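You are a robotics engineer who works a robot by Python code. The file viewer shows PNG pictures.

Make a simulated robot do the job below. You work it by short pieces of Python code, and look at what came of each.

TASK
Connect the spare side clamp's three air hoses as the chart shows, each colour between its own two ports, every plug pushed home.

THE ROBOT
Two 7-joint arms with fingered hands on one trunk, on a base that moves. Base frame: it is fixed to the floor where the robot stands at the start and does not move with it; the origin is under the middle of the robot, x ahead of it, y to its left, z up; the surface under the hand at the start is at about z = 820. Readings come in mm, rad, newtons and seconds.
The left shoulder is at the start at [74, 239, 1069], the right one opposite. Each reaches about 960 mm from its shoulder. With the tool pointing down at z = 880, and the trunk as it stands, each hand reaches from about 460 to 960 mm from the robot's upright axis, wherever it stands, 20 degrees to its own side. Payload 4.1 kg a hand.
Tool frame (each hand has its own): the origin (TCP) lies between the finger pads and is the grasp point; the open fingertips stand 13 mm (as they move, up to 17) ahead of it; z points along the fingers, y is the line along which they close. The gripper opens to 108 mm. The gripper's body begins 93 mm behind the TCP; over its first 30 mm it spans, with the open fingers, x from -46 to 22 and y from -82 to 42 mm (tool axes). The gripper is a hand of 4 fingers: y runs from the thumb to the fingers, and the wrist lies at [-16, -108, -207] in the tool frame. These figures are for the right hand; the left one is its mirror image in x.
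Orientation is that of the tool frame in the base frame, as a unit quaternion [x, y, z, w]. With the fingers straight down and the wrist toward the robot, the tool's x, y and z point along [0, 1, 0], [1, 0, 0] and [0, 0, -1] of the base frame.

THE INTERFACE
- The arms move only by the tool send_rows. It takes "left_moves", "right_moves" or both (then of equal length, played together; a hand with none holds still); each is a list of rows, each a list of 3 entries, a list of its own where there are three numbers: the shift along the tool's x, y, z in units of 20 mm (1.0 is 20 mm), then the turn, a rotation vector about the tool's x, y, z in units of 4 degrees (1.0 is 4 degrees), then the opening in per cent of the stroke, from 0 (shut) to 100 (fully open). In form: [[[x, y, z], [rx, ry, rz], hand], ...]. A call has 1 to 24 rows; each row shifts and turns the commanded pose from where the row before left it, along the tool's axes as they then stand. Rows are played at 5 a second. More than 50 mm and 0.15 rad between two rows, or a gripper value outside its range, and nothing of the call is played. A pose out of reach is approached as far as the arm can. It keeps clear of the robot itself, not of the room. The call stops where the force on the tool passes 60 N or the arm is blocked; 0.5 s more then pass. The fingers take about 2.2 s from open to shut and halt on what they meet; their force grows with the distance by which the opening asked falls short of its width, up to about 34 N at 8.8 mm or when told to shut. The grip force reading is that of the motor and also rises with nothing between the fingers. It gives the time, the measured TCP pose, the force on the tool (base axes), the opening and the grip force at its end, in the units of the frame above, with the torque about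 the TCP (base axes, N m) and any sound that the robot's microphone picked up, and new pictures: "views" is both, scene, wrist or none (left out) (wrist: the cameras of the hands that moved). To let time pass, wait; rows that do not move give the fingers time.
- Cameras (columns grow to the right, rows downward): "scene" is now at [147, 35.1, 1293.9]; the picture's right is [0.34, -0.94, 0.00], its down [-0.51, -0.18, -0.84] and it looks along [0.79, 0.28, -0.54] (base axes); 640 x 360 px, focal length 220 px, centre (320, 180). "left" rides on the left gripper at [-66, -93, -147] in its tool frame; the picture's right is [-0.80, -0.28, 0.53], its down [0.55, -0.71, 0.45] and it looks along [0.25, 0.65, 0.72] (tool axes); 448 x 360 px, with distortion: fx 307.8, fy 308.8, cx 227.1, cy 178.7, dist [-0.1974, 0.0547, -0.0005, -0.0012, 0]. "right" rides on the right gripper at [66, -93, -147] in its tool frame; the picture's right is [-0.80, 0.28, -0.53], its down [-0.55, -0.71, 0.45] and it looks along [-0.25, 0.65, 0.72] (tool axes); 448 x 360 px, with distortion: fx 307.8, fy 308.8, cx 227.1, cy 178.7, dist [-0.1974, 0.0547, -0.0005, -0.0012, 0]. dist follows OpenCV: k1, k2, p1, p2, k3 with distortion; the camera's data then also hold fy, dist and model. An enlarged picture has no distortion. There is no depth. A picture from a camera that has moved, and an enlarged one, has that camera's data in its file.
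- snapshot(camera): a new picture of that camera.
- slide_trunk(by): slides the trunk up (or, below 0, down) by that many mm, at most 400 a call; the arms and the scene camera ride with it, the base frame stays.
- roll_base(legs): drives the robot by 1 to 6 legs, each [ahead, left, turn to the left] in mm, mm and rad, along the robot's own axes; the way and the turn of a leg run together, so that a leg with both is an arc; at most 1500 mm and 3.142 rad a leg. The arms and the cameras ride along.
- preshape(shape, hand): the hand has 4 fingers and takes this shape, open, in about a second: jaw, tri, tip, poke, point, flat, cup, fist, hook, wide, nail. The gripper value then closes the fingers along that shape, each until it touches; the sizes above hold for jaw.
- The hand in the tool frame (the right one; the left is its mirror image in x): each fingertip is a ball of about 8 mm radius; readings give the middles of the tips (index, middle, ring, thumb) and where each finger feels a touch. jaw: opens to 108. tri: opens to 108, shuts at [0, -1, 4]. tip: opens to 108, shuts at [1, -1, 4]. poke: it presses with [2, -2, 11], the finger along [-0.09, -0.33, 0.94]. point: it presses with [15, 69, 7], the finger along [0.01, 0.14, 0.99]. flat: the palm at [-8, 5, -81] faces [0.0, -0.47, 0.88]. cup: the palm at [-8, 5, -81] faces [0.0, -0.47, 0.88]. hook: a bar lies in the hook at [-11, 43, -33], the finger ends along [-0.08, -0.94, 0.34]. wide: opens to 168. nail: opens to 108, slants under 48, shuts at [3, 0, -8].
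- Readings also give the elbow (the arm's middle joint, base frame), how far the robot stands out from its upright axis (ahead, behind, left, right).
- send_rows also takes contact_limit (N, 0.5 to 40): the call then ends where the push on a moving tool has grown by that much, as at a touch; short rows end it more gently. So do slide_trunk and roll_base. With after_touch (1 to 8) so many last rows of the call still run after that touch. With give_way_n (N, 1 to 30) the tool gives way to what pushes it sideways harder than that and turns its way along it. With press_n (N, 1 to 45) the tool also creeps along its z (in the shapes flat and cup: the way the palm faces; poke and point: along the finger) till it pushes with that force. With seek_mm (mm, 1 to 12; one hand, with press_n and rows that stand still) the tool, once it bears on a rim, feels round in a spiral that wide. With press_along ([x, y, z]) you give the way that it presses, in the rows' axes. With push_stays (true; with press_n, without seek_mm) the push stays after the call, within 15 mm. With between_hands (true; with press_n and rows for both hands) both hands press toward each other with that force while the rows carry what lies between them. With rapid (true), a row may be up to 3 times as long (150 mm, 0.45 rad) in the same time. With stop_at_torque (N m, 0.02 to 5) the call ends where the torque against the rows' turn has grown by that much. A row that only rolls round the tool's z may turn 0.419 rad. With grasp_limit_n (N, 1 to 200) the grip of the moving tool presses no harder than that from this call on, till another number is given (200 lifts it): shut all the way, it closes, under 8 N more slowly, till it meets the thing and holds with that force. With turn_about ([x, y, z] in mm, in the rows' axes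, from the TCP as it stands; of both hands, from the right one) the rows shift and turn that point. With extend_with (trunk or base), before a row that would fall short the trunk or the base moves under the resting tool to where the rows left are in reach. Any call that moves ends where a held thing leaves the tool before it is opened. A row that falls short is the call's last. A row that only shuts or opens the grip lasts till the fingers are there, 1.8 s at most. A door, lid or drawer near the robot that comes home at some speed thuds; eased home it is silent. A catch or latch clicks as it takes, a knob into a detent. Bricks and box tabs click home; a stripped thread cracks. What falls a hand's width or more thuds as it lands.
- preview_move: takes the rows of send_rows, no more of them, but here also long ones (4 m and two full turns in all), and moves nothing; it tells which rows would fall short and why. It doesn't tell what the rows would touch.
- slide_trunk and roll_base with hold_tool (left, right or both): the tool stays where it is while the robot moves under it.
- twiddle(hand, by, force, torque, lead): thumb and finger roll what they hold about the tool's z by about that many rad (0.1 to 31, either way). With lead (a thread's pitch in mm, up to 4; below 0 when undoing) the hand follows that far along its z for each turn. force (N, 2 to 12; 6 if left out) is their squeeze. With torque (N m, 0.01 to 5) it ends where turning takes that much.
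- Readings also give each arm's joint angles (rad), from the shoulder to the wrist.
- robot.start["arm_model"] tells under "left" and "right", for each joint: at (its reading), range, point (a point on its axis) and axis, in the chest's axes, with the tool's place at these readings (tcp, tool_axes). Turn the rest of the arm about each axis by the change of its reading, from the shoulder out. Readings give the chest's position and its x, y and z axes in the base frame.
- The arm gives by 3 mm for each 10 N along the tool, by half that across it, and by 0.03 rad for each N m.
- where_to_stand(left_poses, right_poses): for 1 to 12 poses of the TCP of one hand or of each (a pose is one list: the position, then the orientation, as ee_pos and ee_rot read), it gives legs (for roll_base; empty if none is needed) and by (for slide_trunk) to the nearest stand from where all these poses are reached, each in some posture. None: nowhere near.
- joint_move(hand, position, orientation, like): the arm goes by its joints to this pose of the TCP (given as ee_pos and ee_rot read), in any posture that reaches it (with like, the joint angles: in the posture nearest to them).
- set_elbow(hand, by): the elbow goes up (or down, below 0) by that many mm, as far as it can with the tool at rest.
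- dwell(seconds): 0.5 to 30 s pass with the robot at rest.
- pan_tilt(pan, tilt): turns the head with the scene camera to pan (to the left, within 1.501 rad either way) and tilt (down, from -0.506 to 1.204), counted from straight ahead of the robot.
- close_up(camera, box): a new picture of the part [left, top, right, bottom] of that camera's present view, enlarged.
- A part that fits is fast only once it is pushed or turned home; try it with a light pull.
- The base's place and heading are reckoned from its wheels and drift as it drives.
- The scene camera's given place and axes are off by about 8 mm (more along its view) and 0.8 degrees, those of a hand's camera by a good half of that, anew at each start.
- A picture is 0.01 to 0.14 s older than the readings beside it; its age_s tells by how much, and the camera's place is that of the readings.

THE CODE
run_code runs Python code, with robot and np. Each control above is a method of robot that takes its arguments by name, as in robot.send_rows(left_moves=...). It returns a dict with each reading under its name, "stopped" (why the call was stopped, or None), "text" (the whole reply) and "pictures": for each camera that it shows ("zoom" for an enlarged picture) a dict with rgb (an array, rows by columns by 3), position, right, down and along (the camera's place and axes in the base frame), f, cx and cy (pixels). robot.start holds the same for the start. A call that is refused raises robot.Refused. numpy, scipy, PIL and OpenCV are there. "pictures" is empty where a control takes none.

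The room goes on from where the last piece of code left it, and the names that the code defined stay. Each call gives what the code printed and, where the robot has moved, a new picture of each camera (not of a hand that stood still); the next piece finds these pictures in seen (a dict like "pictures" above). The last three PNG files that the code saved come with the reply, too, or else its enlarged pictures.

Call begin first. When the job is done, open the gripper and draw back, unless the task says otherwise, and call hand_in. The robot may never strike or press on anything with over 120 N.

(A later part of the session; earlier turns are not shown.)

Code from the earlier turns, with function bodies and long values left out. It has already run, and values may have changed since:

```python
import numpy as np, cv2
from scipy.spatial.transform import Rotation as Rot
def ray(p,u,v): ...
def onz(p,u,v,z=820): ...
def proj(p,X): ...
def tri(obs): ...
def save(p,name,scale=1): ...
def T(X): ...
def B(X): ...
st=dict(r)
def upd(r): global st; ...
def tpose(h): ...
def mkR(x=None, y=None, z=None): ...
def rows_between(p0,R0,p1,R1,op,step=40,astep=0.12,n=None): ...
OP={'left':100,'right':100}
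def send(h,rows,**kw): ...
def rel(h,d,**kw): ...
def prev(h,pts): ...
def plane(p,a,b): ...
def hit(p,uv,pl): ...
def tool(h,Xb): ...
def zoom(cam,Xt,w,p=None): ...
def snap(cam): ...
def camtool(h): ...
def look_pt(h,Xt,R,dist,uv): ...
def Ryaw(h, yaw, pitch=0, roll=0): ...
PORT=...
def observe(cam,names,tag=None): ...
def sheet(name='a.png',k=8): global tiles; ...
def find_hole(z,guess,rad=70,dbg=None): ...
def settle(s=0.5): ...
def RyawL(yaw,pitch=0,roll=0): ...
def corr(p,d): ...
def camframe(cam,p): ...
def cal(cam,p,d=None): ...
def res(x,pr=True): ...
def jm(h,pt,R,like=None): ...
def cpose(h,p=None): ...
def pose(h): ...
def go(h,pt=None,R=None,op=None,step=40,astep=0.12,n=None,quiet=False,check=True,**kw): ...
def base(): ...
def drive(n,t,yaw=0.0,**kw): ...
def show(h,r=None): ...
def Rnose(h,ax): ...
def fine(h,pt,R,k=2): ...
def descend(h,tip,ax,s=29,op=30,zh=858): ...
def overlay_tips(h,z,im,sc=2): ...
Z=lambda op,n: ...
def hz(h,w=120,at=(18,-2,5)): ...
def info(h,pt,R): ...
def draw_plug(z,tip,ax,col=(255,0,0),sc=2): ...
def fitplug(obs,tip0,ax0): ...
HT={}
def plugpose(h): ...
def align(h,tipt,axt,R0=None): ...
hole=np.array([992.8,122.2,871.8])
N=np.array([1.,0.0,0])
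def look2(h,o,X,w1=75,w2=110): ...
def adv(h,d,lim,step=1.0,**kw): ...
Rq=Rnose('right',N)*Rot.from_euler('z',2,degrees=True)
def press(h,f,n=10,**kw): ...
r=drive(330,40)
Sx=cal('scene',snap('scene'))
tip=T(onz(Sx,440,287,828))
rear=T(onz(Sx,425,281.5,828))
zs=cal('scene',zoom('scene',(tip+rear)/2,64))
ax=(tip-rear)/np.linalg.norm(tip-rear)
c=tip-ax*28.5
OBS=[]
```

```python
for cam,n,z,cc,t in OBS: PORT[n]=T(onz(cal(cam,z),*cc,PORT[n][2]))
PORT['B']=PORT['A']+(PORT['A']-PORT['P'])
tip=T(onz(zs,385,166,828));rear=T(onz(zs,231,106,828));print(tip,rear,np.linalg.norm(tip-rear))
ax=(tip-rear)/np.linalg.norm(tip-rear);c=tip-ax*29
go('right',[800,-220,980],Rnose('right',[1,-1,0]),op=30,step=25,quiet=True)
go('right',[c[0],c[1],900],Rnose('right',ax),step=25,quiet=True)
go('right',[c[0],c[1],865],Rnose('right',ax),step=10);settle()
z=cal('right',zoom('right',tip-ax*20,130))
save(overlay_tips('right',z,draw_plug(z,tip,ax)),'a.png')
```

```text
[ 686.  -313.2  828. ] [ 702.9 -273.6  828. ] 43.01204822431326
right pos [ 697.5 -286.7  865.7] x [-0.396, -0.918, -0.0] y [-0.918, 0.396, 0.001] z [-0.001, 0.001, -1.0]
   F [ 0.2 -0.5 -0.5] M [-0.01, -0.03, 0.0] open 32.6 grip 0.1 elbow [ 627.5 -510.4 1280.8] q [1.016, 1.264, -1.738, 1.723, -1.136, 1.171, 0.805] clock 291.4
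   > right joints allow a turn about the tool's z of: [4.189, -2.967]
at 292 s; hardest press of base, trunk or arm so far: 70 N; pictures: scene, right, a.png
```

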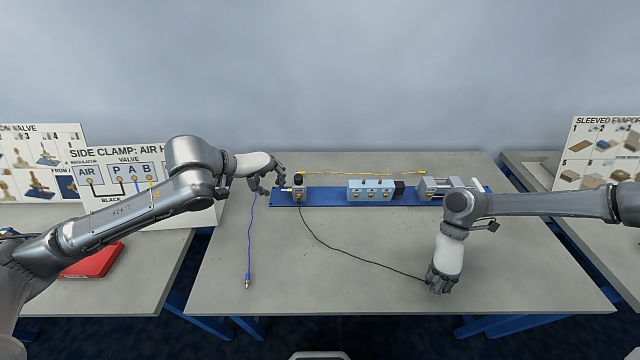

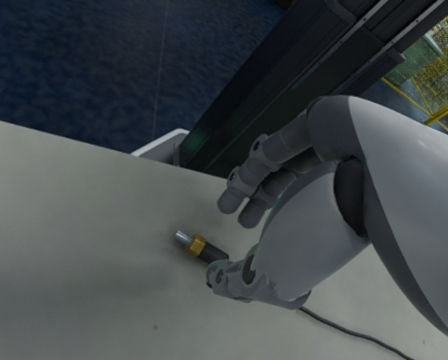

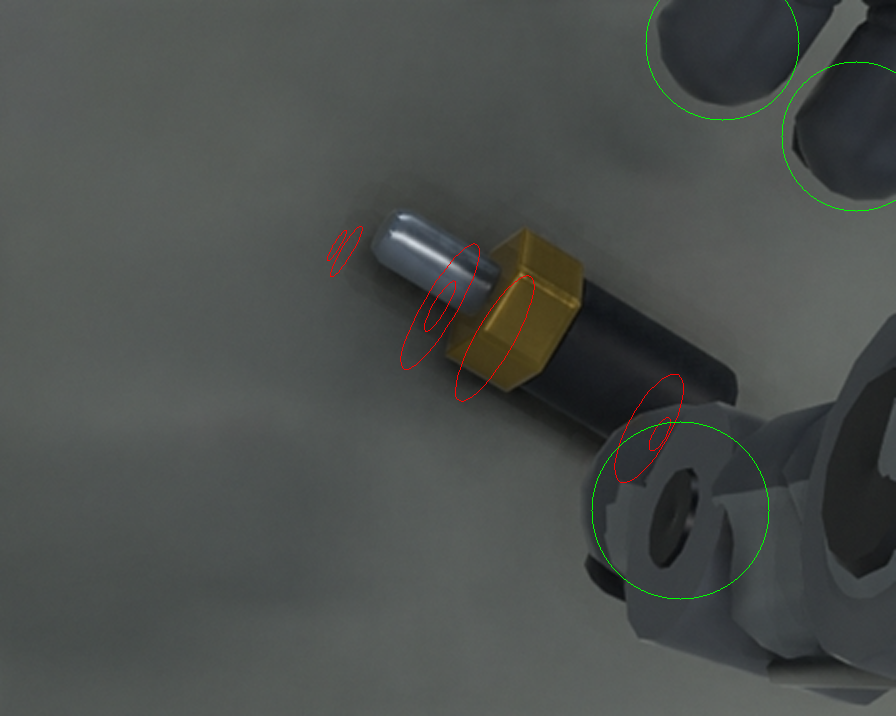

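```python
X,e=tri([(z,193,116.5),(zs,385,166)]);print(T(X),e)
X,e=tri([(z,353,207),(zs,231,106)]);print(T(X),e)
tip=T(onz(z,193,116.5,827.5));rear=T(onz(z,353,207,827.5));print(tip,rear,np.linalg.norm(tip-rear))
ax=(tip-rear)/np.linalg.norm(tip-rear)
def lower(h,tip,ax,s=30,tilt=1.5,op=24):
    ax=np.array([ax[0],ax[1],0.]);ax/=np.linalg.norm(ax)
    Rg=Rnose(h,ax)*Rot.from_euler('x',tilt,degrees=True);c=tip-ax*s
    go(h,[c[0],c[1],846],Rg,op=op,step=8,quiet=True);settle()
    go(h,[c[0],c[1],828],Rg,step=2.0,contact_limit=2.5,check=False)
    z=cal(h,zoom(h,tip-ax*20,130));save(overlay_tips(h,z,draw_plug(z,tip,ax)),'a.png');print('tip in tool',tool(h,B(tip)));return z
z=lower('right',tip,ax)
```

```text
[ 685.1 -310.1  832.8] [0.9 0.9]
[ 701.3 -271.4  832.8] [0.1 0.1]
[ 683.7 -307.3  827.5] [ 699.7 -268.   827.5] 42.48408921939345
right pos [ 694.2 -281.2  834.1] x [-0.374, -0.927, -0.001] y [-0.927, 0.374, -0.025] z [0.024, -0.009, -1.0]
   F [0.1 0.2 0.3] M [-0.01, 0.02, 0.0] open 26.8 grip 0.1 elbow [ 635.7 -504.9 1261.7] q [0.981, 1.21, -1.747, 1.689, -1.189, 1.119, 0.808] clock 295.6
   STOPPED stopped in row 8 (right hand): the force on the tool changed by as much as was asked; the commanded pose now l
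   > right joints allow a turn about the tool's z of: [4.189, -2.967]
tip in tool [28.2  0.1  6.6]
at 296 s; hardest press of base, trunk or arm so far: 70 N; pictures: scene, right, a.png
```

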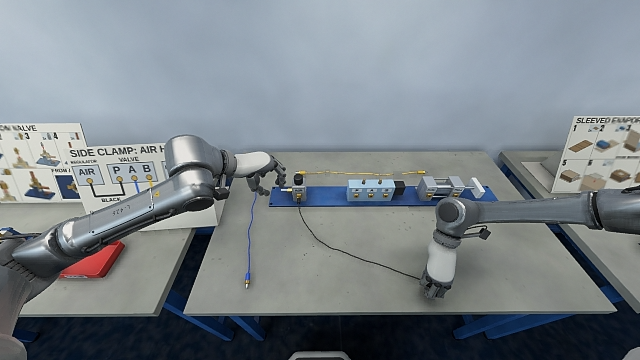

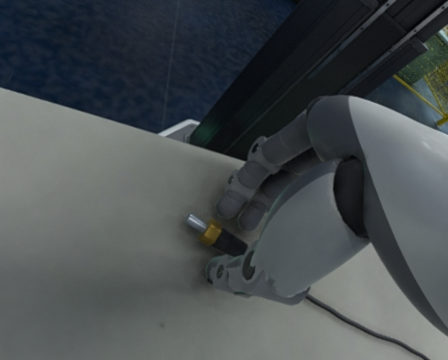

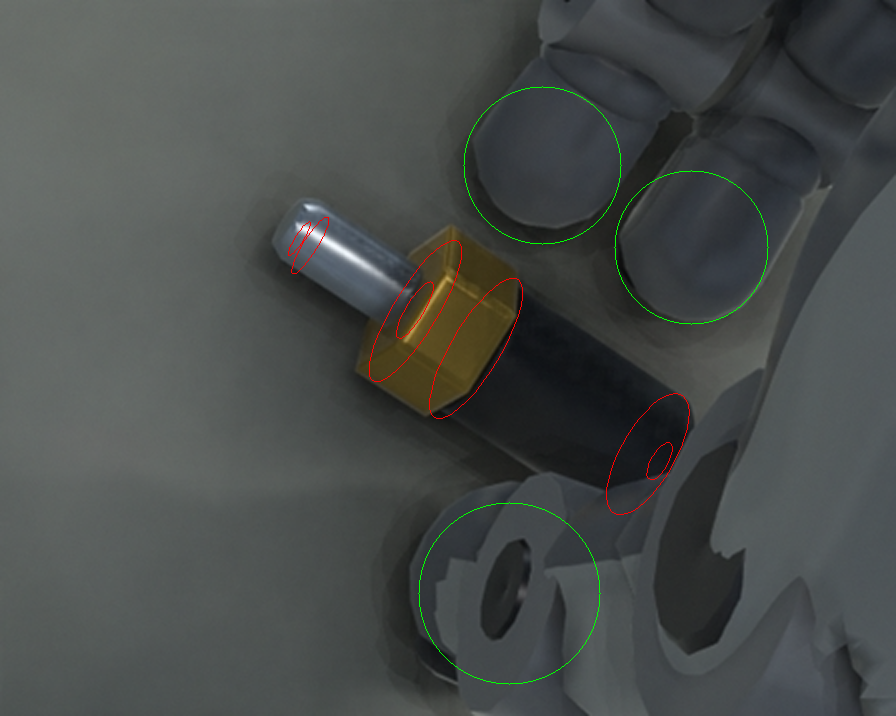

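```python
def grab(h,f=10,pn=5):
    r=send(h,Z(OP[h],4),press_n=pn);show(h,r)
    r=send(h,Z(0,8),press_n=pn,grasp_limit_n=f);OP[h]=0;show(h,r);print(st[h+'_fingertips'])
    z0=hz(h)
    r=rel(h,[0,0,14],step=3,quiet=True);r=settle(1.5);show(h,r);print(st[h+'_fingertips']);z1=hz(h)
    save(np.hstack([z0['rgb'],z1['rgb']]),'a.png',1.5)
grab('right')
```

```text
right pos [ 695.6 -280.7  835. ] x [-0.375, -0.927, 0.001] y [-0.927, 0.375, -0.02] z [0.018, -0.009, -1.0]
   F [-1.  -0.4  6.4] M [0.04, 0.11, -0.02] open 25.6 grip 0.0 elbow [ 637.1 -500.9 1259.1] q [0.979, 1.206, -1.747, 1.686, -1.183, 1.122, 0.806] clock 296.8
   > right_mean force: [-0.68, 0.24, 4.95]
   > right_touch: [[8.6, 21.0, 13.0], -, -, -]
   > right joints allow a turn about the tool's z of: [4.189, -2.967]
right pos [ 696.3 -281.   834. ] x [-0.375, -0.927, 0.0] y [-0.927, 0.374, -0.025] z [0.023, -0.009, -1.0]
   F [-0.5  1.   4.8] M [0.02, 0.05, -0.06] open 10.0 grip 10.6 elbow [ 634.8 -503.6 1260.8] q [0.979, 1.208, -1.747, 1.688, -1.187, 1.121, 0.808] clock 299.5
   > right_mean force: [-0.85, 0.15, 5.13]
   > right_touch: [[7.9, 10.5, 10.1], [-9.0, 6.1, 5.9], -, [-0.5, -6.1, 4.6]]
   > right joints allow a turn about the tool's z of: [4.189, -2.967]
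[[10.2, 13.4, 5.9], [-10.2, 12.1, 4.1], [-26.8, -4.3, -71.6], [-0.2, -11.8, 3.3]]
right pos [ 694.2 -280.3  846.8] x [-0.373, -0.928, 0.0] y [-0.927, 0.373, -0.027] z [0.025, -0.01, -1.0]
   F [-0.3 -0.6 -0.5] M [-0.03, -0.02, 0.04] open 10.8 grip 9.8 elbow [ 633.2 -506.3 1270.8] q [0.995, 1.23, -1.74, 1.721, -1.187, 1.133, 0.824] clock 302.5
   > right_mean force: [0.01, 0.06, 0.03]
   > right_touch: [[9.6, 6.8, 7.0], [-9.4, 5.5, 5.8], -, [0.0, -5.4, 3.8]]
[[9.7, 13.2, 4.3], [-8.6, 11.6, 4.0], [-26.8, -4.3, -71.6], [-0.2, -11.8, 3.3]]
at 303 s; hardest press of base, trunk or arm so far: 70 N; pictures: scene, right, a.png
```

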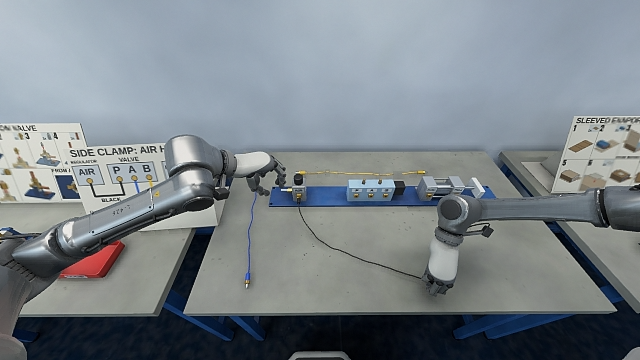

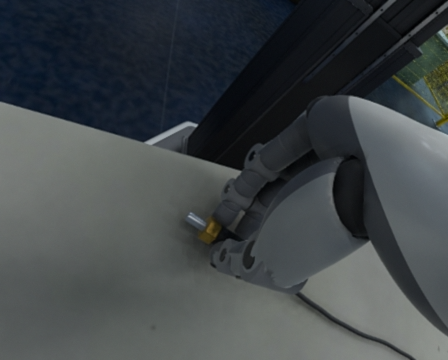

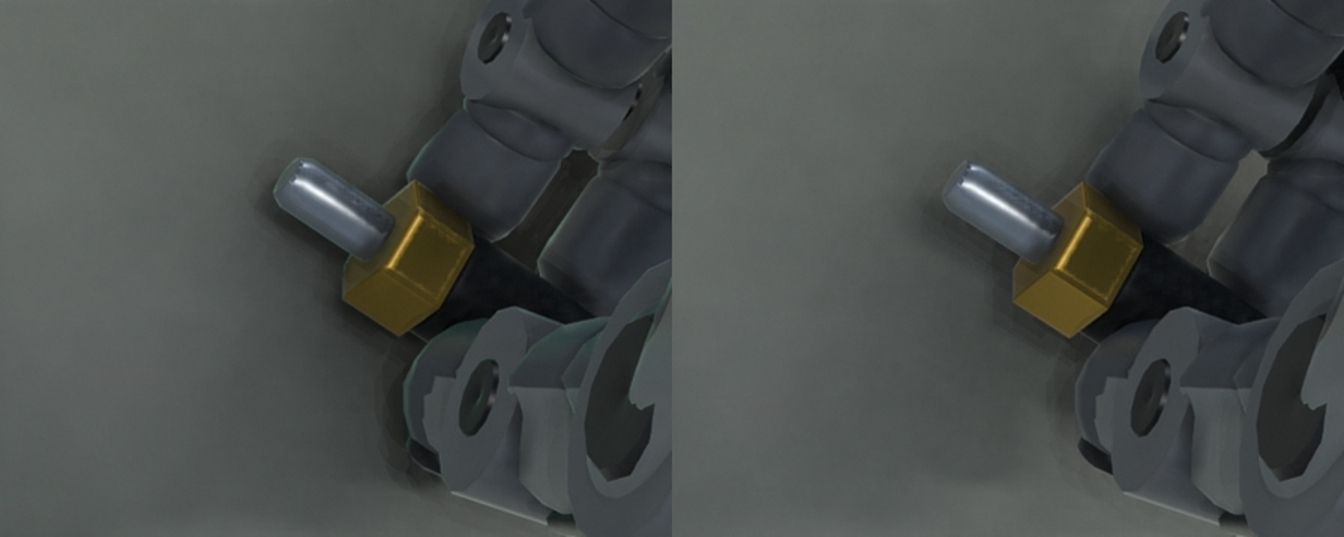

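```python
go('right',[740,-235,885],Rnose('right',[0.2,-1,0]),step=12,astep=0.08,quiet=True)
go('right',[830,-140,885],Rnose('right',[1,-0.5,0]),step=12,astep=0.08,quiet=True)
r=go('right',[905,-94,884],Rnose('right',[1,0,0]),step=12,astep=0.08);settle()
def measure(h,o,port):
    p,R=pose(h);s=1 if h=='right' else -1
    tipw=T(p+R.apply([29*s,-1,6]));mid=T(p+R.apply([8*s,-1,6]))
    M=dict(tipw=tipw,o=cal(o,zoom(o,mid,75)),h=hz(h,90,(20,-1,6)),s=cal('scene',zoom('scene',mid,64)),op=cal(o,zoom(o,PORT[port],75)),hp=cal(h,zoom(h,PORT[port],90)))
    def lab(im):
        im=np.ascontiguousarray(im).astype(np.uint8).copy()
        return im
    save(np.vstack([np.hstack([M['o']['rgb'],M['h']['rgb']]),np.hstack([M['op']['rgb'],M['hp']['rgb']])]),'a.png',2)
    save(M['s'],'b.png',2)
    return M
M=measure('right','left','P')
```

```text
right pos [905.1 -95.3 883. ] x [1.0, -0.004, 0.003] y [-0.004, -1.0, 0.004] z [0.003, -0.004, -1.0]
   F [-0.2 -0.9 -0.8] M [0.01, 0.02, 0.0] open 10.9 grip 9.8 elbow [ 800.7 -239.6 1288.1] q [1.447, 0.489, -1.843, 1.358, -1.756, 1.583, -0.342] clock 310.5
   > right_touch: [[9.6, 6.4, 5.9], [-8.2, 5.7, 4.7], -, [-0.1, -7.3, 3.9]]
   > right joints allow a turn about the tool's z of: [3.665, -3.84]
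at 311 s; hardest press of base, trunk or arm so far: 70 N; pictures: scene, right, a.png, b.png
```

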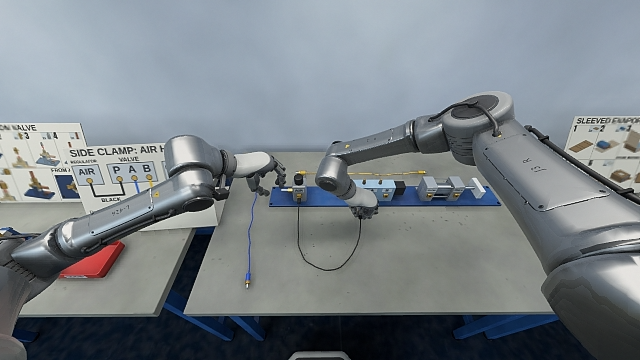

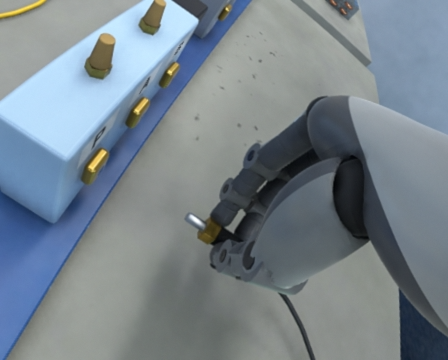

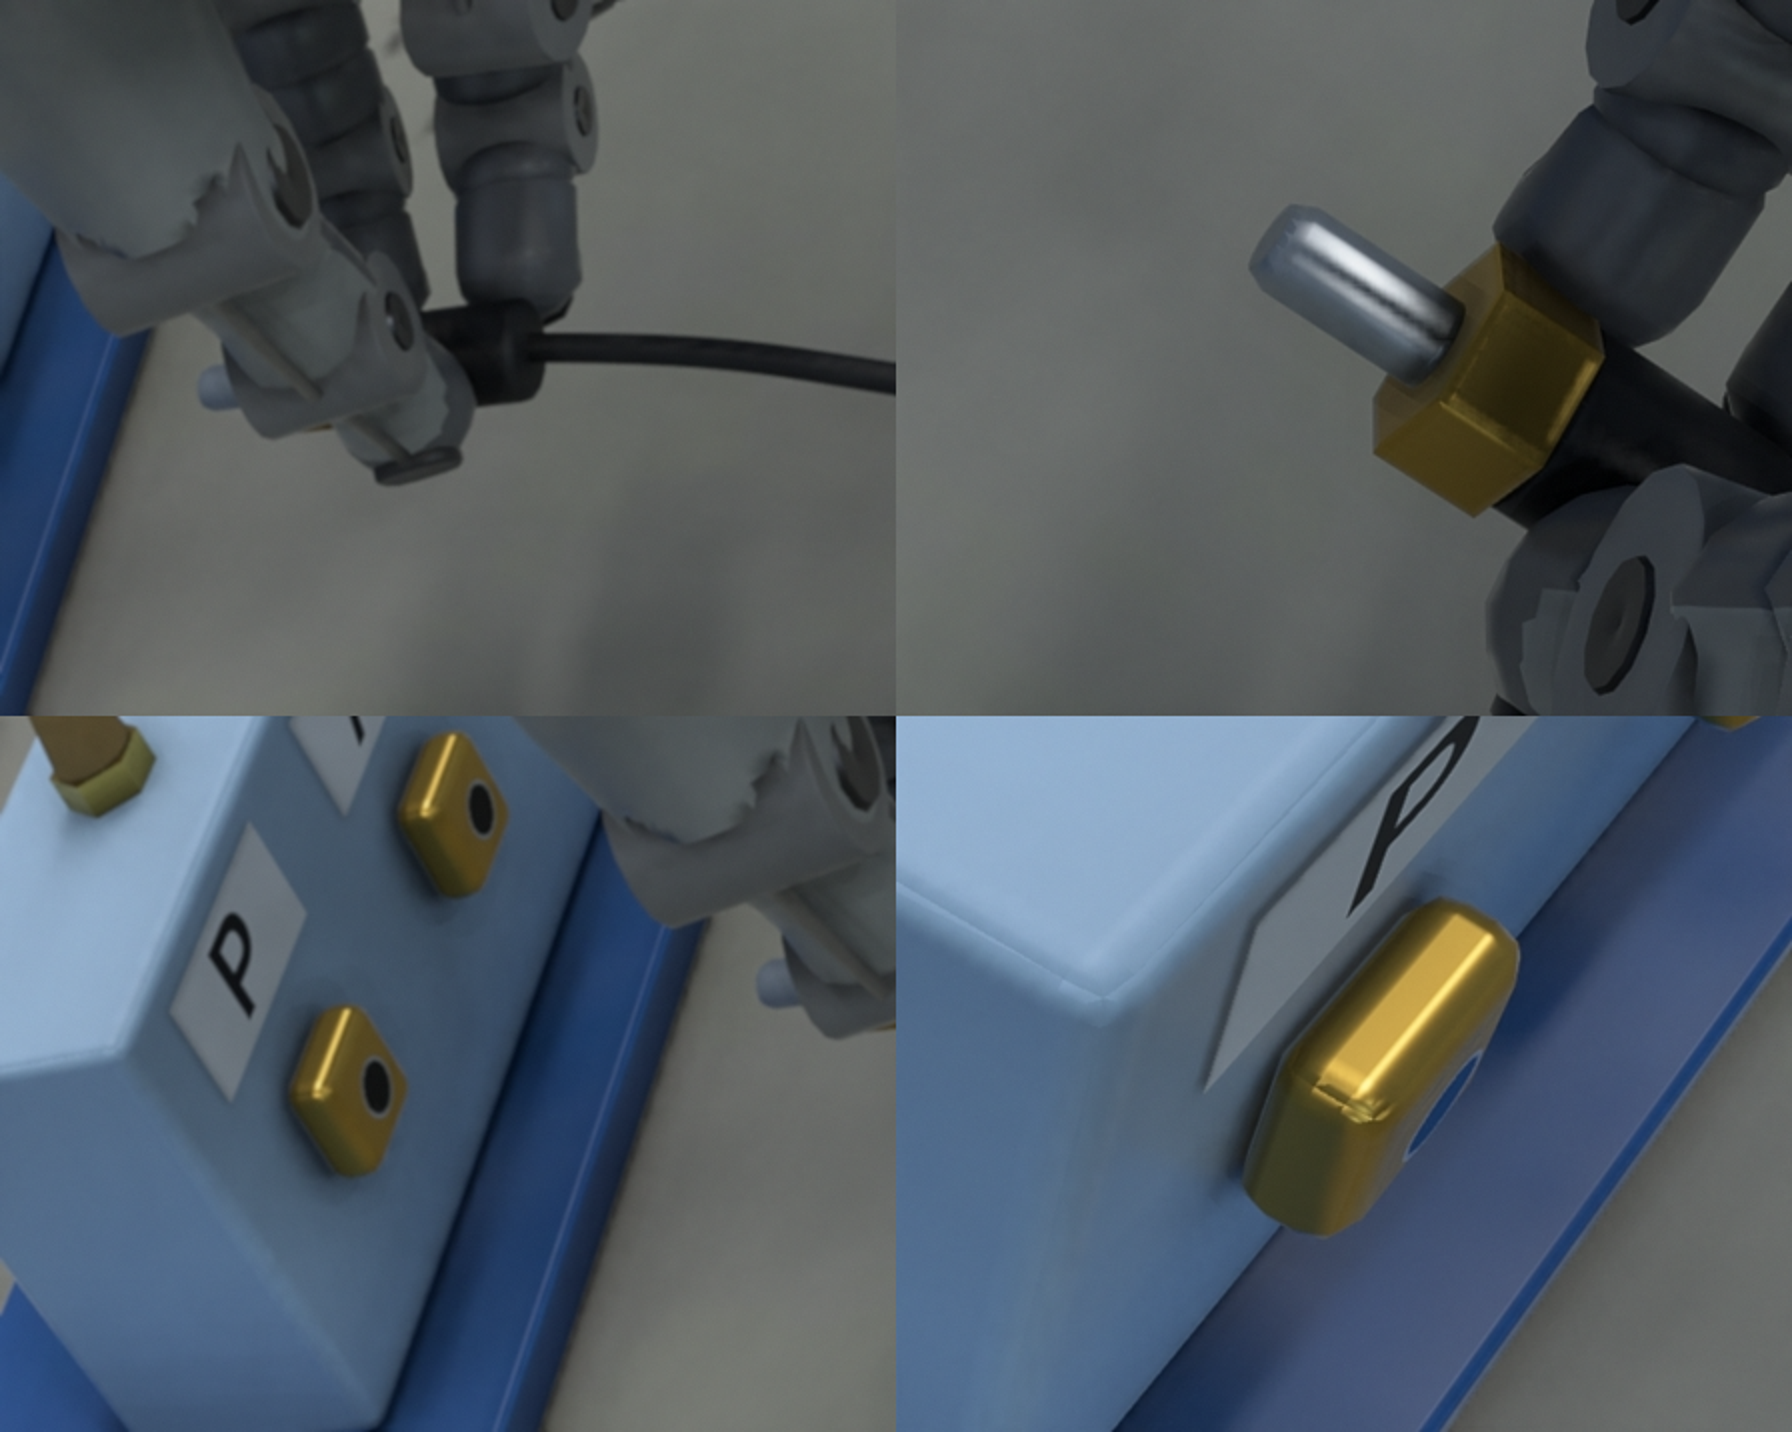

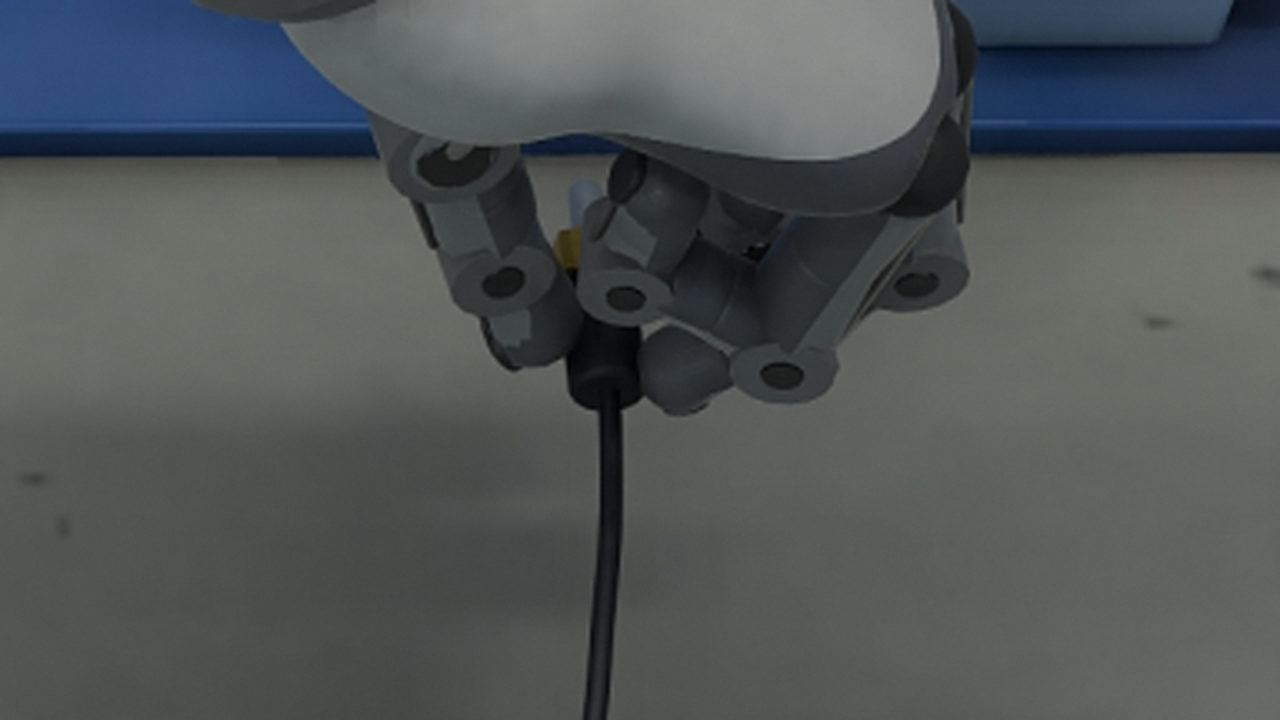

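```python
H2=lambda u,v:((u+0.5)/2-0.5,(v+0.5)/2-0.5)
def solve(h,M,plug,holes):
    global hole
    X,e=tri([(M[k],*H2(*uv)) for k,uv in holes]);hole=T(X);print('hole',hole,e,[T(onz(M[k],*H2(*uv),872)) for k,uv in holes])
    tip,ax,e=fitplug([(M[k],s,H2(*uv)) for k,s,uv in plug],M['tipw'],np.array([1.,0,0]))
    p,R=M['h']['tp'];HT[h]=(R.inv().apply(B(tip)-p),R.inv().apply(B(ax)));print('tip',tip,'tool',HT[h][0],np.round(HT[h][1],3).tolist(),'res',e)
def approach(h,o,gap=6):
    pt,Ri=align(h,hole-N*25,N);go(h,pt,Ri,step=10,astep=0.05,contact_limit=4,quiet=True)
    pt,Ri=align(h,hole-N*gap,N);go(h,pt,Ri,step=5,contact_limit=3,quiet=True)
    e=[]
    for i in range(3): settle();e.append(plugpose(h)[0]-(hole-N*gap))
    e=np.mean(e,0);print('err',e)
    if np.linalg.norm(e[1:])>0.7: adv(h,-e,None,step=3)
    return look2(h,o,hole)
solve('right',M,[('o',0,(205,388)),('o',42,(527,347)),('h',0,(380,240)),('h',12,(540,342)),('s',0,(585,190)),('s',42,(608,391))],[('op',(377,371)),('hp',(548,390))])
N=np.array([1,0.006,0]);
a,b=approach('right','left')
```

```text
hole [993.1 -95.2 872.2] [0.6 0.6] [array([993.2, -96.1, 872. ]), array([993.4, -94.8, 872. ])]
tip [935.2 -96.4 878.1] tool [30.2  0.9  5. ] [1.0, 0.025, -0.017] res [-0.   0.   0.3 -0.4  0.   0.4  0.1 -0.1 -0.   0.1 -0.1  0.1  0.2 -0.  -0.   0. ]
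err [ 0.1 -1.7 -0.2]
right pos [955.4 -95.4 875.8] x [0.999, 0.033, -0.018] y [0.032, -0.999, -0.005] z [-0.018, 0.004, -1.0]
   F [ 0.5 -0.  -0.1] M [0.01, -0.01, 0.03] open 9.7 grip 9.8 elbow [ 804.1 -227.2 1278.3] q [1.438, 0.44, -1.834, 1.147, -1.756, 1.553, -0.548] clock 316.4
   > right_touch: [[9.2, 7.2, 6.0], [-8.9, 6.1, 5.0], -, [0.2, -6.2, 5.4]]
   > right joints allow a turn about the tool's z of: [3.84, -3.665]
   tip-hole [-7.6 -0.  -1.9] ax [1.0, 0.007, -0.001]
at 316 s; hardest press of base, trunk or arm so far: 70 N; pictures: scene, right, a.png
```

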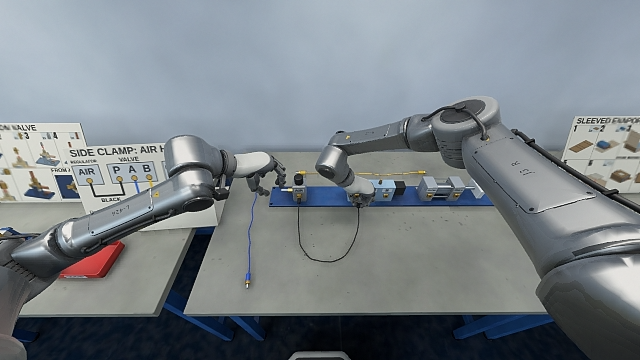

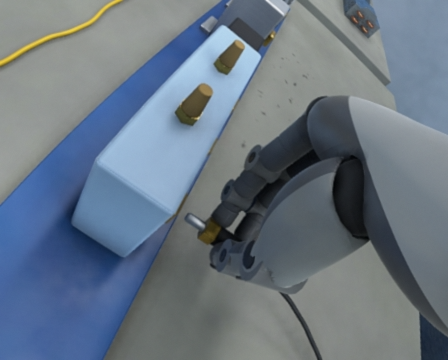

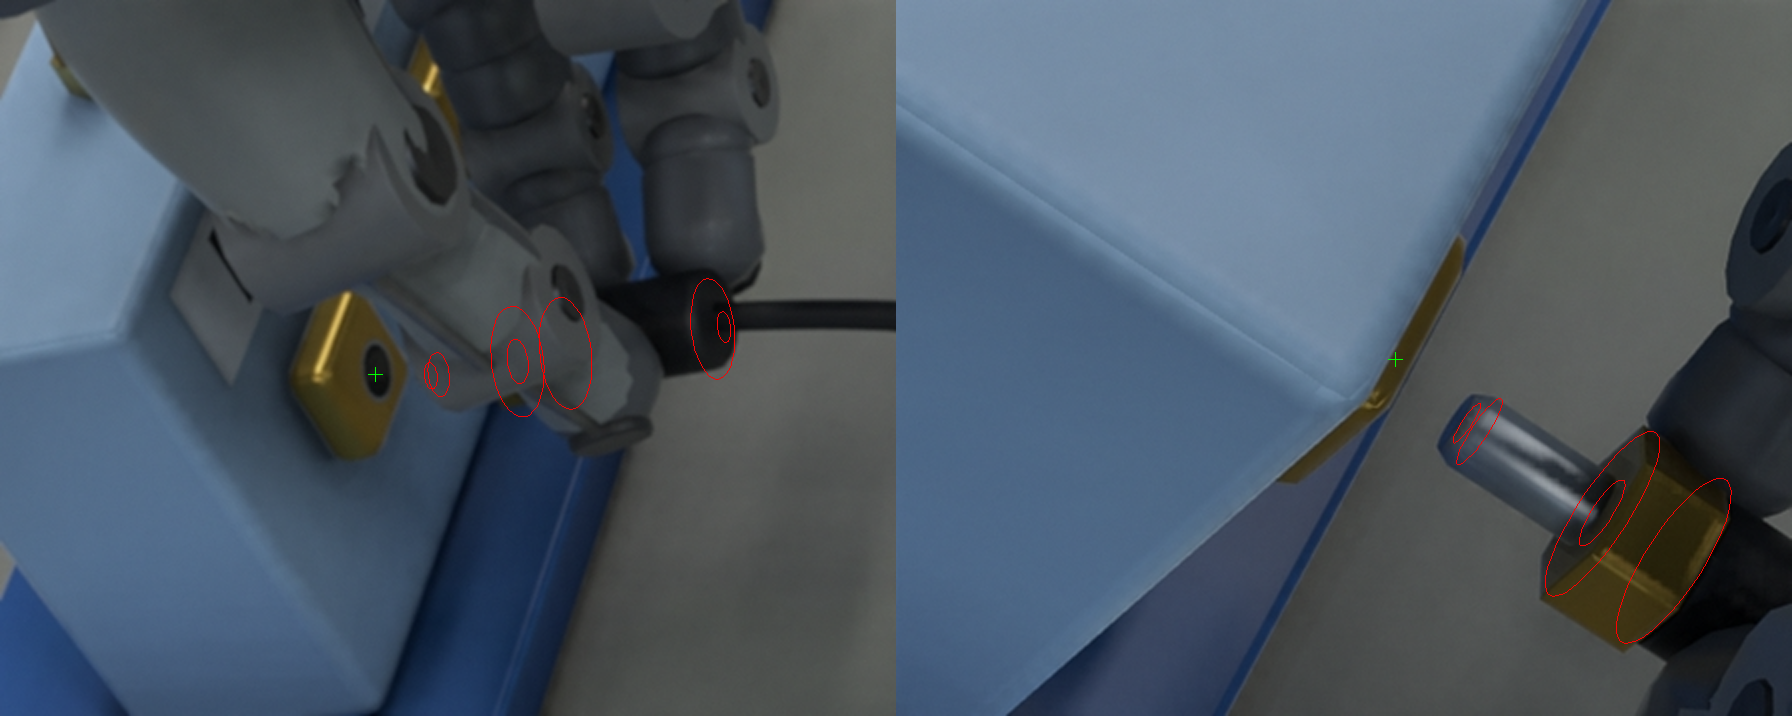

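```python
r=adv('right',N*16,4)
a,b=look2('right','left',hole)
```

```text
right pos [968.7 -93.4 879.2] x [0.999, 0.034, -0.02] y [0.034, -0.999, -0.001] z [-0.02, 0.0, -1.0]
   F [-1.6 -0.2 -0.7] M [0.03, 0.02, -0.02] open 9.0 grip 10.4 elbow [ 803.1 -218.5 1274.6] q [1.438, 0.426, -1.831, 1.096, -1.754, 1.552, -0.583] clock 320.1
   STOPPED stopped in row 16 (right hand): the force on the tool changed by as much as was asked; the commanded pose now 
   > right_touch: [[9.6, 7.0, 6.7], [-8.5, 4.4, 4.6], -, [0.0, -6.4, 5.7]]
   > right joints allow a turn about the tool's z of: [3.84, -3.665]
   tip-hole [5.6 2.  1.5] ax [1.0, 0.009, -0.003]
at 320 s; hardest press of base, trunk or arm so far: 70 N; pictures: scene, right, a.png
```

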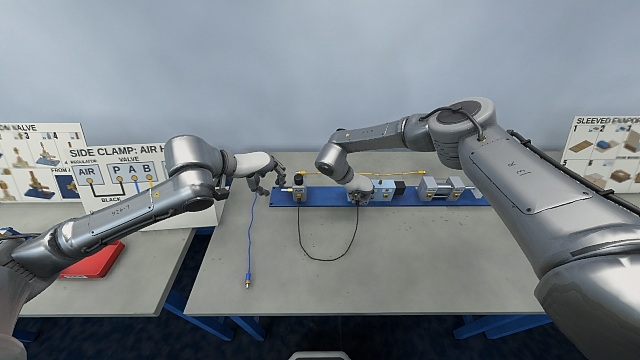

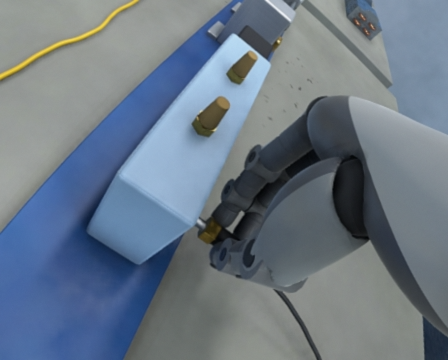

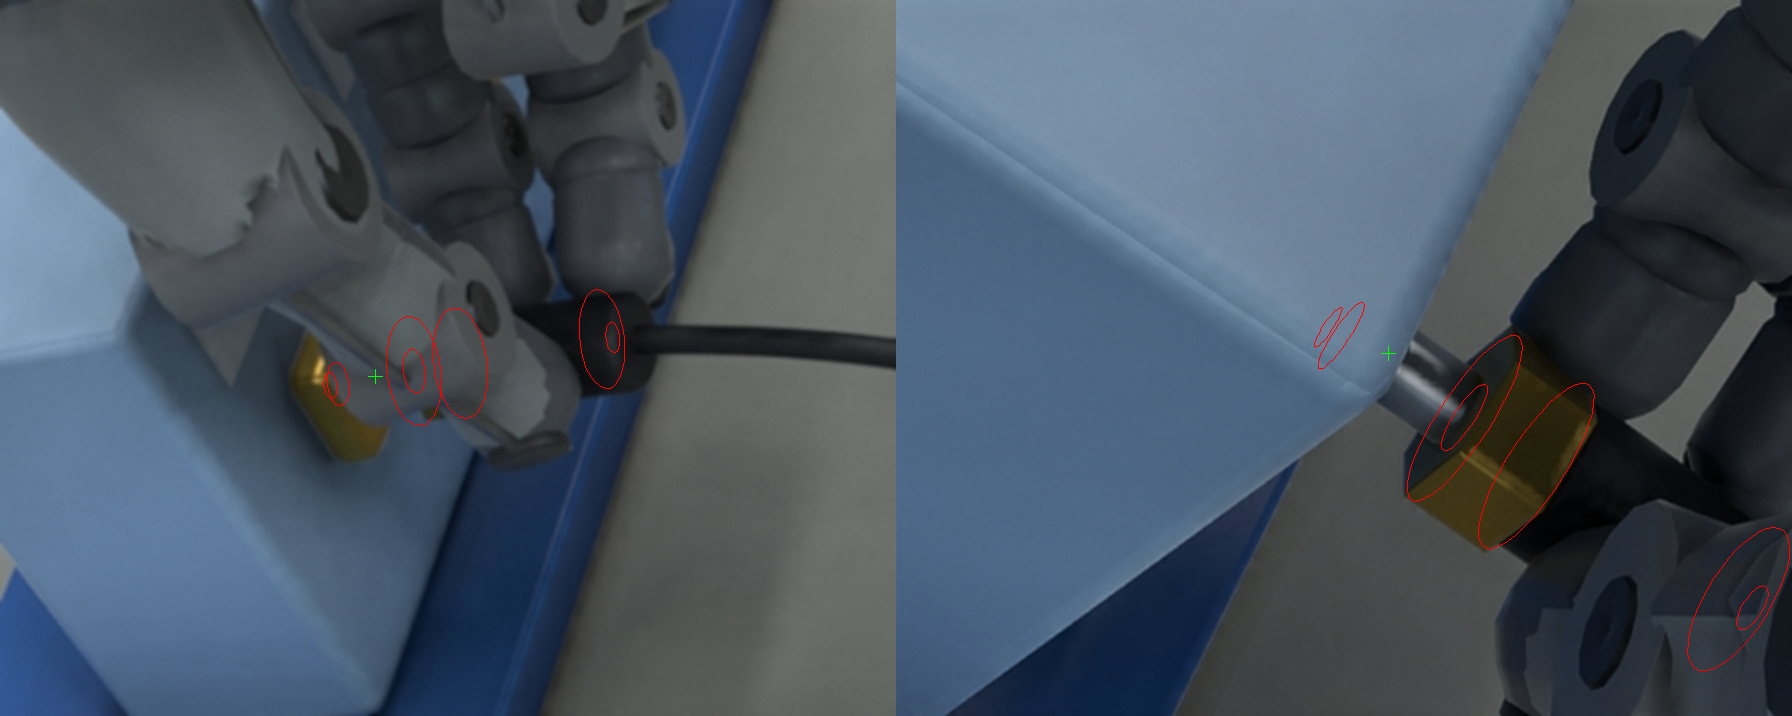

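```python
r=adv('right',N*7,7)
a,b=look2('right','left',hole)
```

```text
right pos [973.6 -94.7 878.1] x [0.999, 0.033, -0.023] y [0.033, -0.999, -0.003] z [-0.023, 0.002, -1.0]
   F [-6.1 -0.7  2.7] M [-0.03, 0.02, -0.03] open 8.0 grip 5.2 elbow [ 804.2 -220.8 1274.7] q [1.435, 0.417, -1.829, 1.063, -1.752, 1.55, -0.609] clock 322.2
   > right_touch: [[10.6, 6.7, 5.5], [-7.5, 5.4, 7.0], -, [0.8, -5.5, 6.0]]
   > right joints allow a turn about the tool's z of: [3.84, -3.665]
   tip-hole [10.5  0.6  0.3] ax [1.0, 0.008, -0.006]
at 322 s; hardest press of base, trunk or arm so far: 70 N; pictures: scene, right, a.png
```

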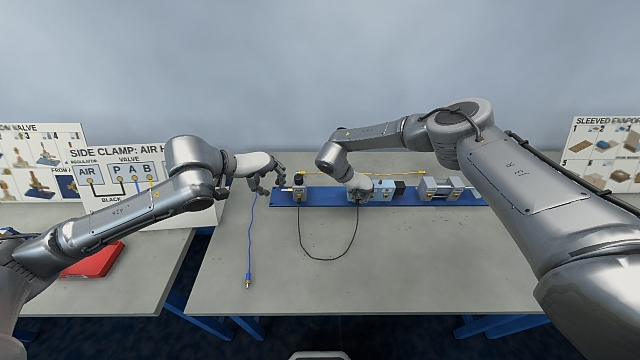

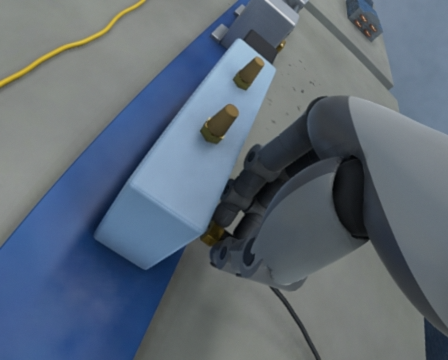

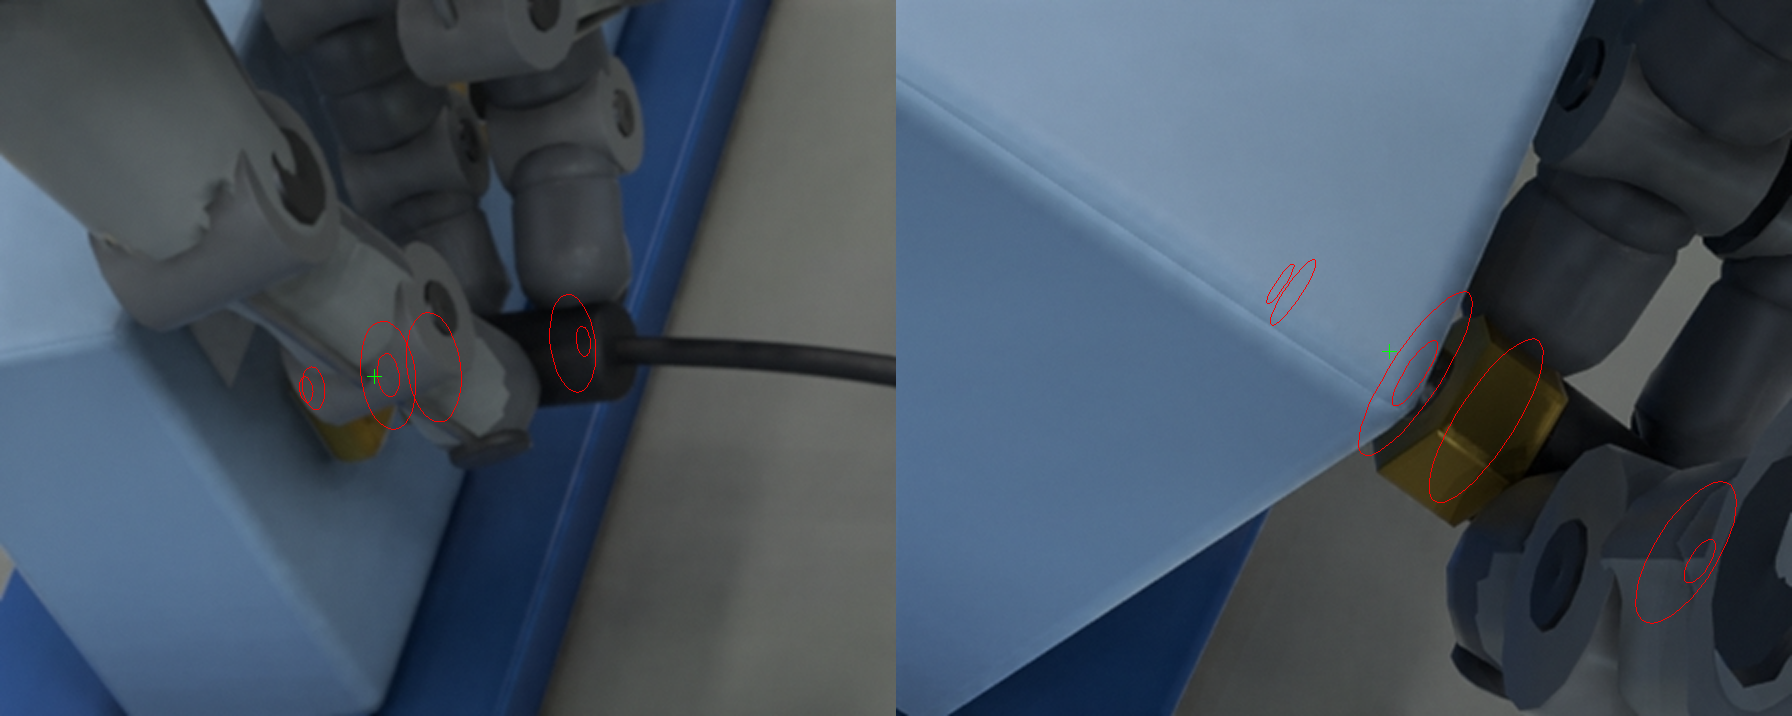

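```python
def regrip(h,o,depth=7):
    global Rq
    s=1 if h=='right' else -1
    adv(h,-N*1.5,None,step=2)
    r=send(h,Z(22,2));OP[h]=22;settle()
    Rq=Rnose(h,N)*Rot.from_euler('z',1.5*s,degrees=True)
    pt=hole+N*(depth-31.5)+np.array([0,-1.0*s,-2.2])
    go(h,pt,Rq,step=2,astep=0.03,contact_limit=4,quiet=True)
    e=[]
    for i in range(3): settle();e.append(tpose(h)[0]-pt)
    e=np.mean(e,0);print('err',e)
    if np.linalg.norm(e)>1.5: adv(h,-e,4,step=2)
    r=send(h,Z(0,5),grasp_limit_n=25);OP[h]=0;show(h,r);print(st[h+'_fingertips'])
    p,R=pose(h);HT[h]=(tool(h,B(hole+N*depth)),R.inv().apply(B(N)));print(HT[h])
    return look2(h,o,hole)
a,b=regrip('right','left')
```

```text
right pos [973.8 -94.5 878.2] x [0.999, 0.032, -0.021] y [0.032, -0.999, -0.002] z [-0.021, 0.002, -1.0]
   F [-3.1 -1.1  3. ] M [-0.04, 0.04, -0.04] open 8.9 grip 5.2 elbow [ 804.2 -220.8 1274.7] q [1.436, 0.417, -1.829, 1.065, -1.752, 1.55, -0.606] clock 322.9
   > right_touch: [[9.4, 7.4, 5.6], [-8.8, 6.0, 7.3], -, [1.4, -6.2, 6.1]]
   > right joints allow a turn about the tool's z of: [3.84, -3.665]
   tip-hole [10.7  0.8  0.4] ax [1.0, 0.007, -0.004]
err [-1.  -0.6 -0.8]
right pos [963.9 -95.7 866.9] x [1.0, -0.023, -0.001] y [-0.023, -1.0, 0.002] z [-0.001, -0.002, -1.0]
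   F [-4.6  0.4 -0.1] M [0.01, -0.05, -0.08] open 4.8 grip 25.0 elbow [ 800.9 -219.2 1265.9] q [1.417, 0.412, -1.833, 1.07, -1.752, 1.553, -0.534] clock 331.0
   > right_mean force: [-0.62, -0.97, -0.12]
   > right_touch: [[10.5, 4.0, -3.2], [-7.3, 2.6, -1.8], -, [0.4, -8.0, -3.8]]
   > right joints allow a turn about the tool's z of: [3.665, -3.665]
[[9.8, 4.7, 3.8], [-10.3, 4.3, 2.8], [-27.1, -7.0, -67.7], [0.5, -10.4, 1.6]]
(array([35.1, -1.4, -6.4]), array([ 1., -0., -0.]))
at 332 s; hardest press of base, trunk or arm so far: 70 N; pictures: scene, right, a.png
```

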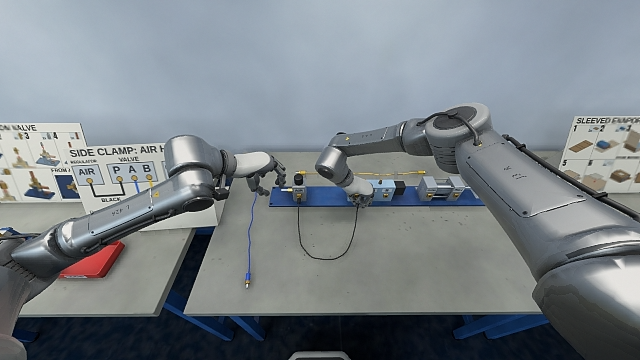

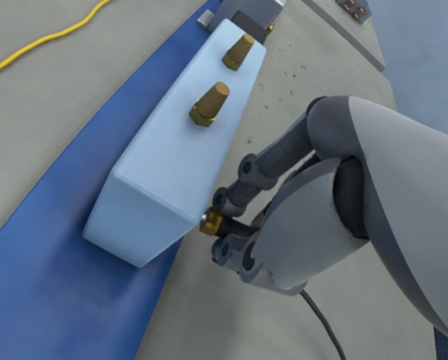

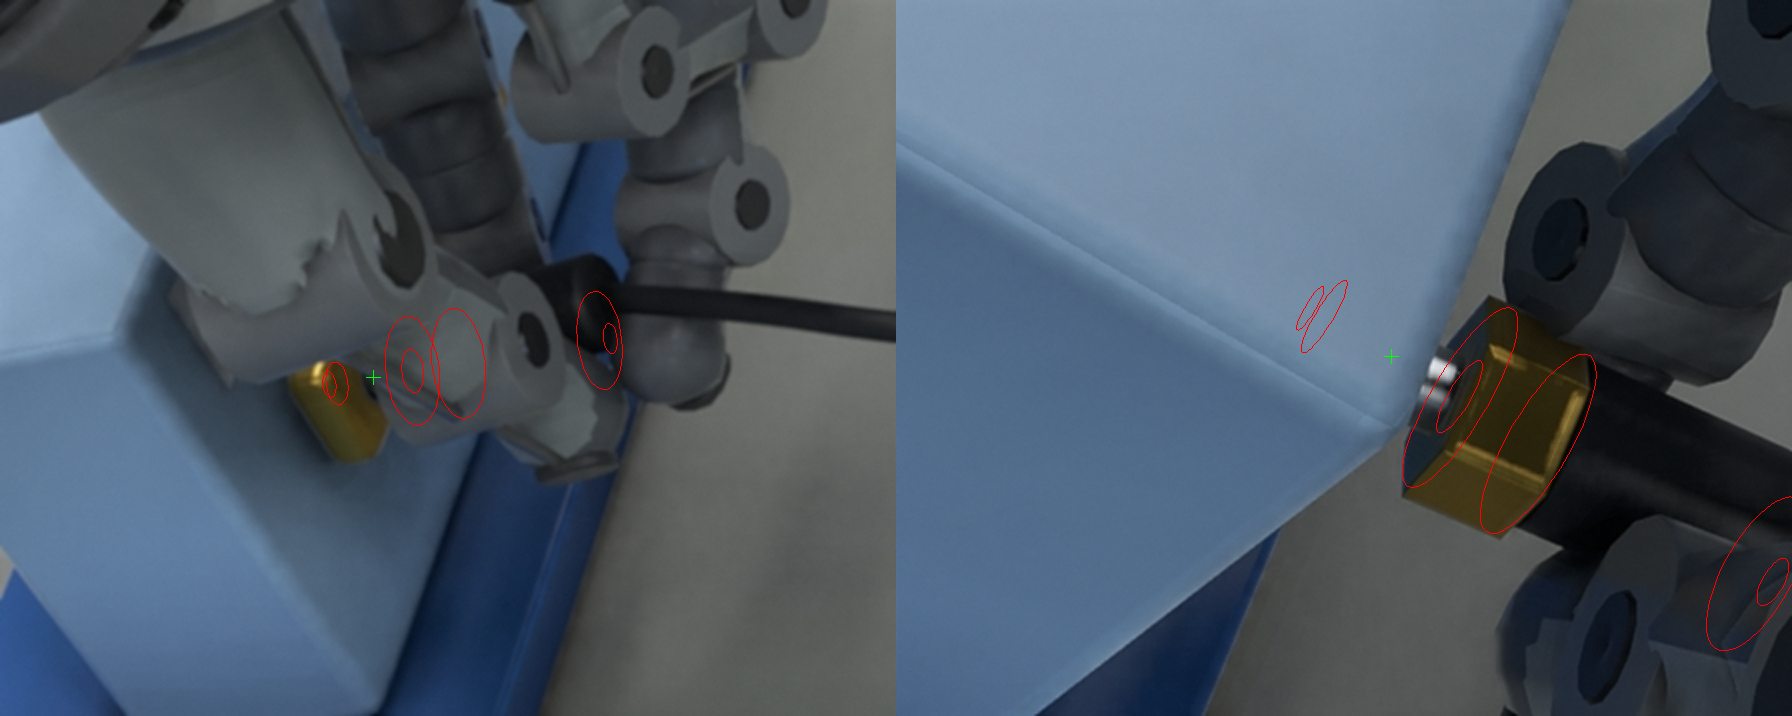

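```python
r=send('right',Z(22,2));OP['right']=22;settle();show('right')
a=cal('left',zoom('left',hole-N*12,75));b=cal('right',zoom('right',hole-N*12,110))
save(np.hstack([draw_plug(a,hole+N*7,N),overlay_tips('right',b,draw_plug(b,hole+N*7,N))]),'a.png')
```

```text
right pos [964.8 -95.9 865.1] x [1.0, -0.03, -0.002] y [-0.03, -1.0, 0.003] z [-0.002, -0.003, -1.0]
   F [ 0.1 -0.4 -0.2] M [-0.01, -0.01, -0.03] open 25.0 grip 0.1 elbow [ 803.5 -217.5 1267.9] q [1.414, 0.41, -1.833, 1.066, -1.751, 1.555, -0.531] clock 334.4
at 334 s; hardest press of base, trunk or arm so far: 70 N; pictures: scene, right, a.png
```

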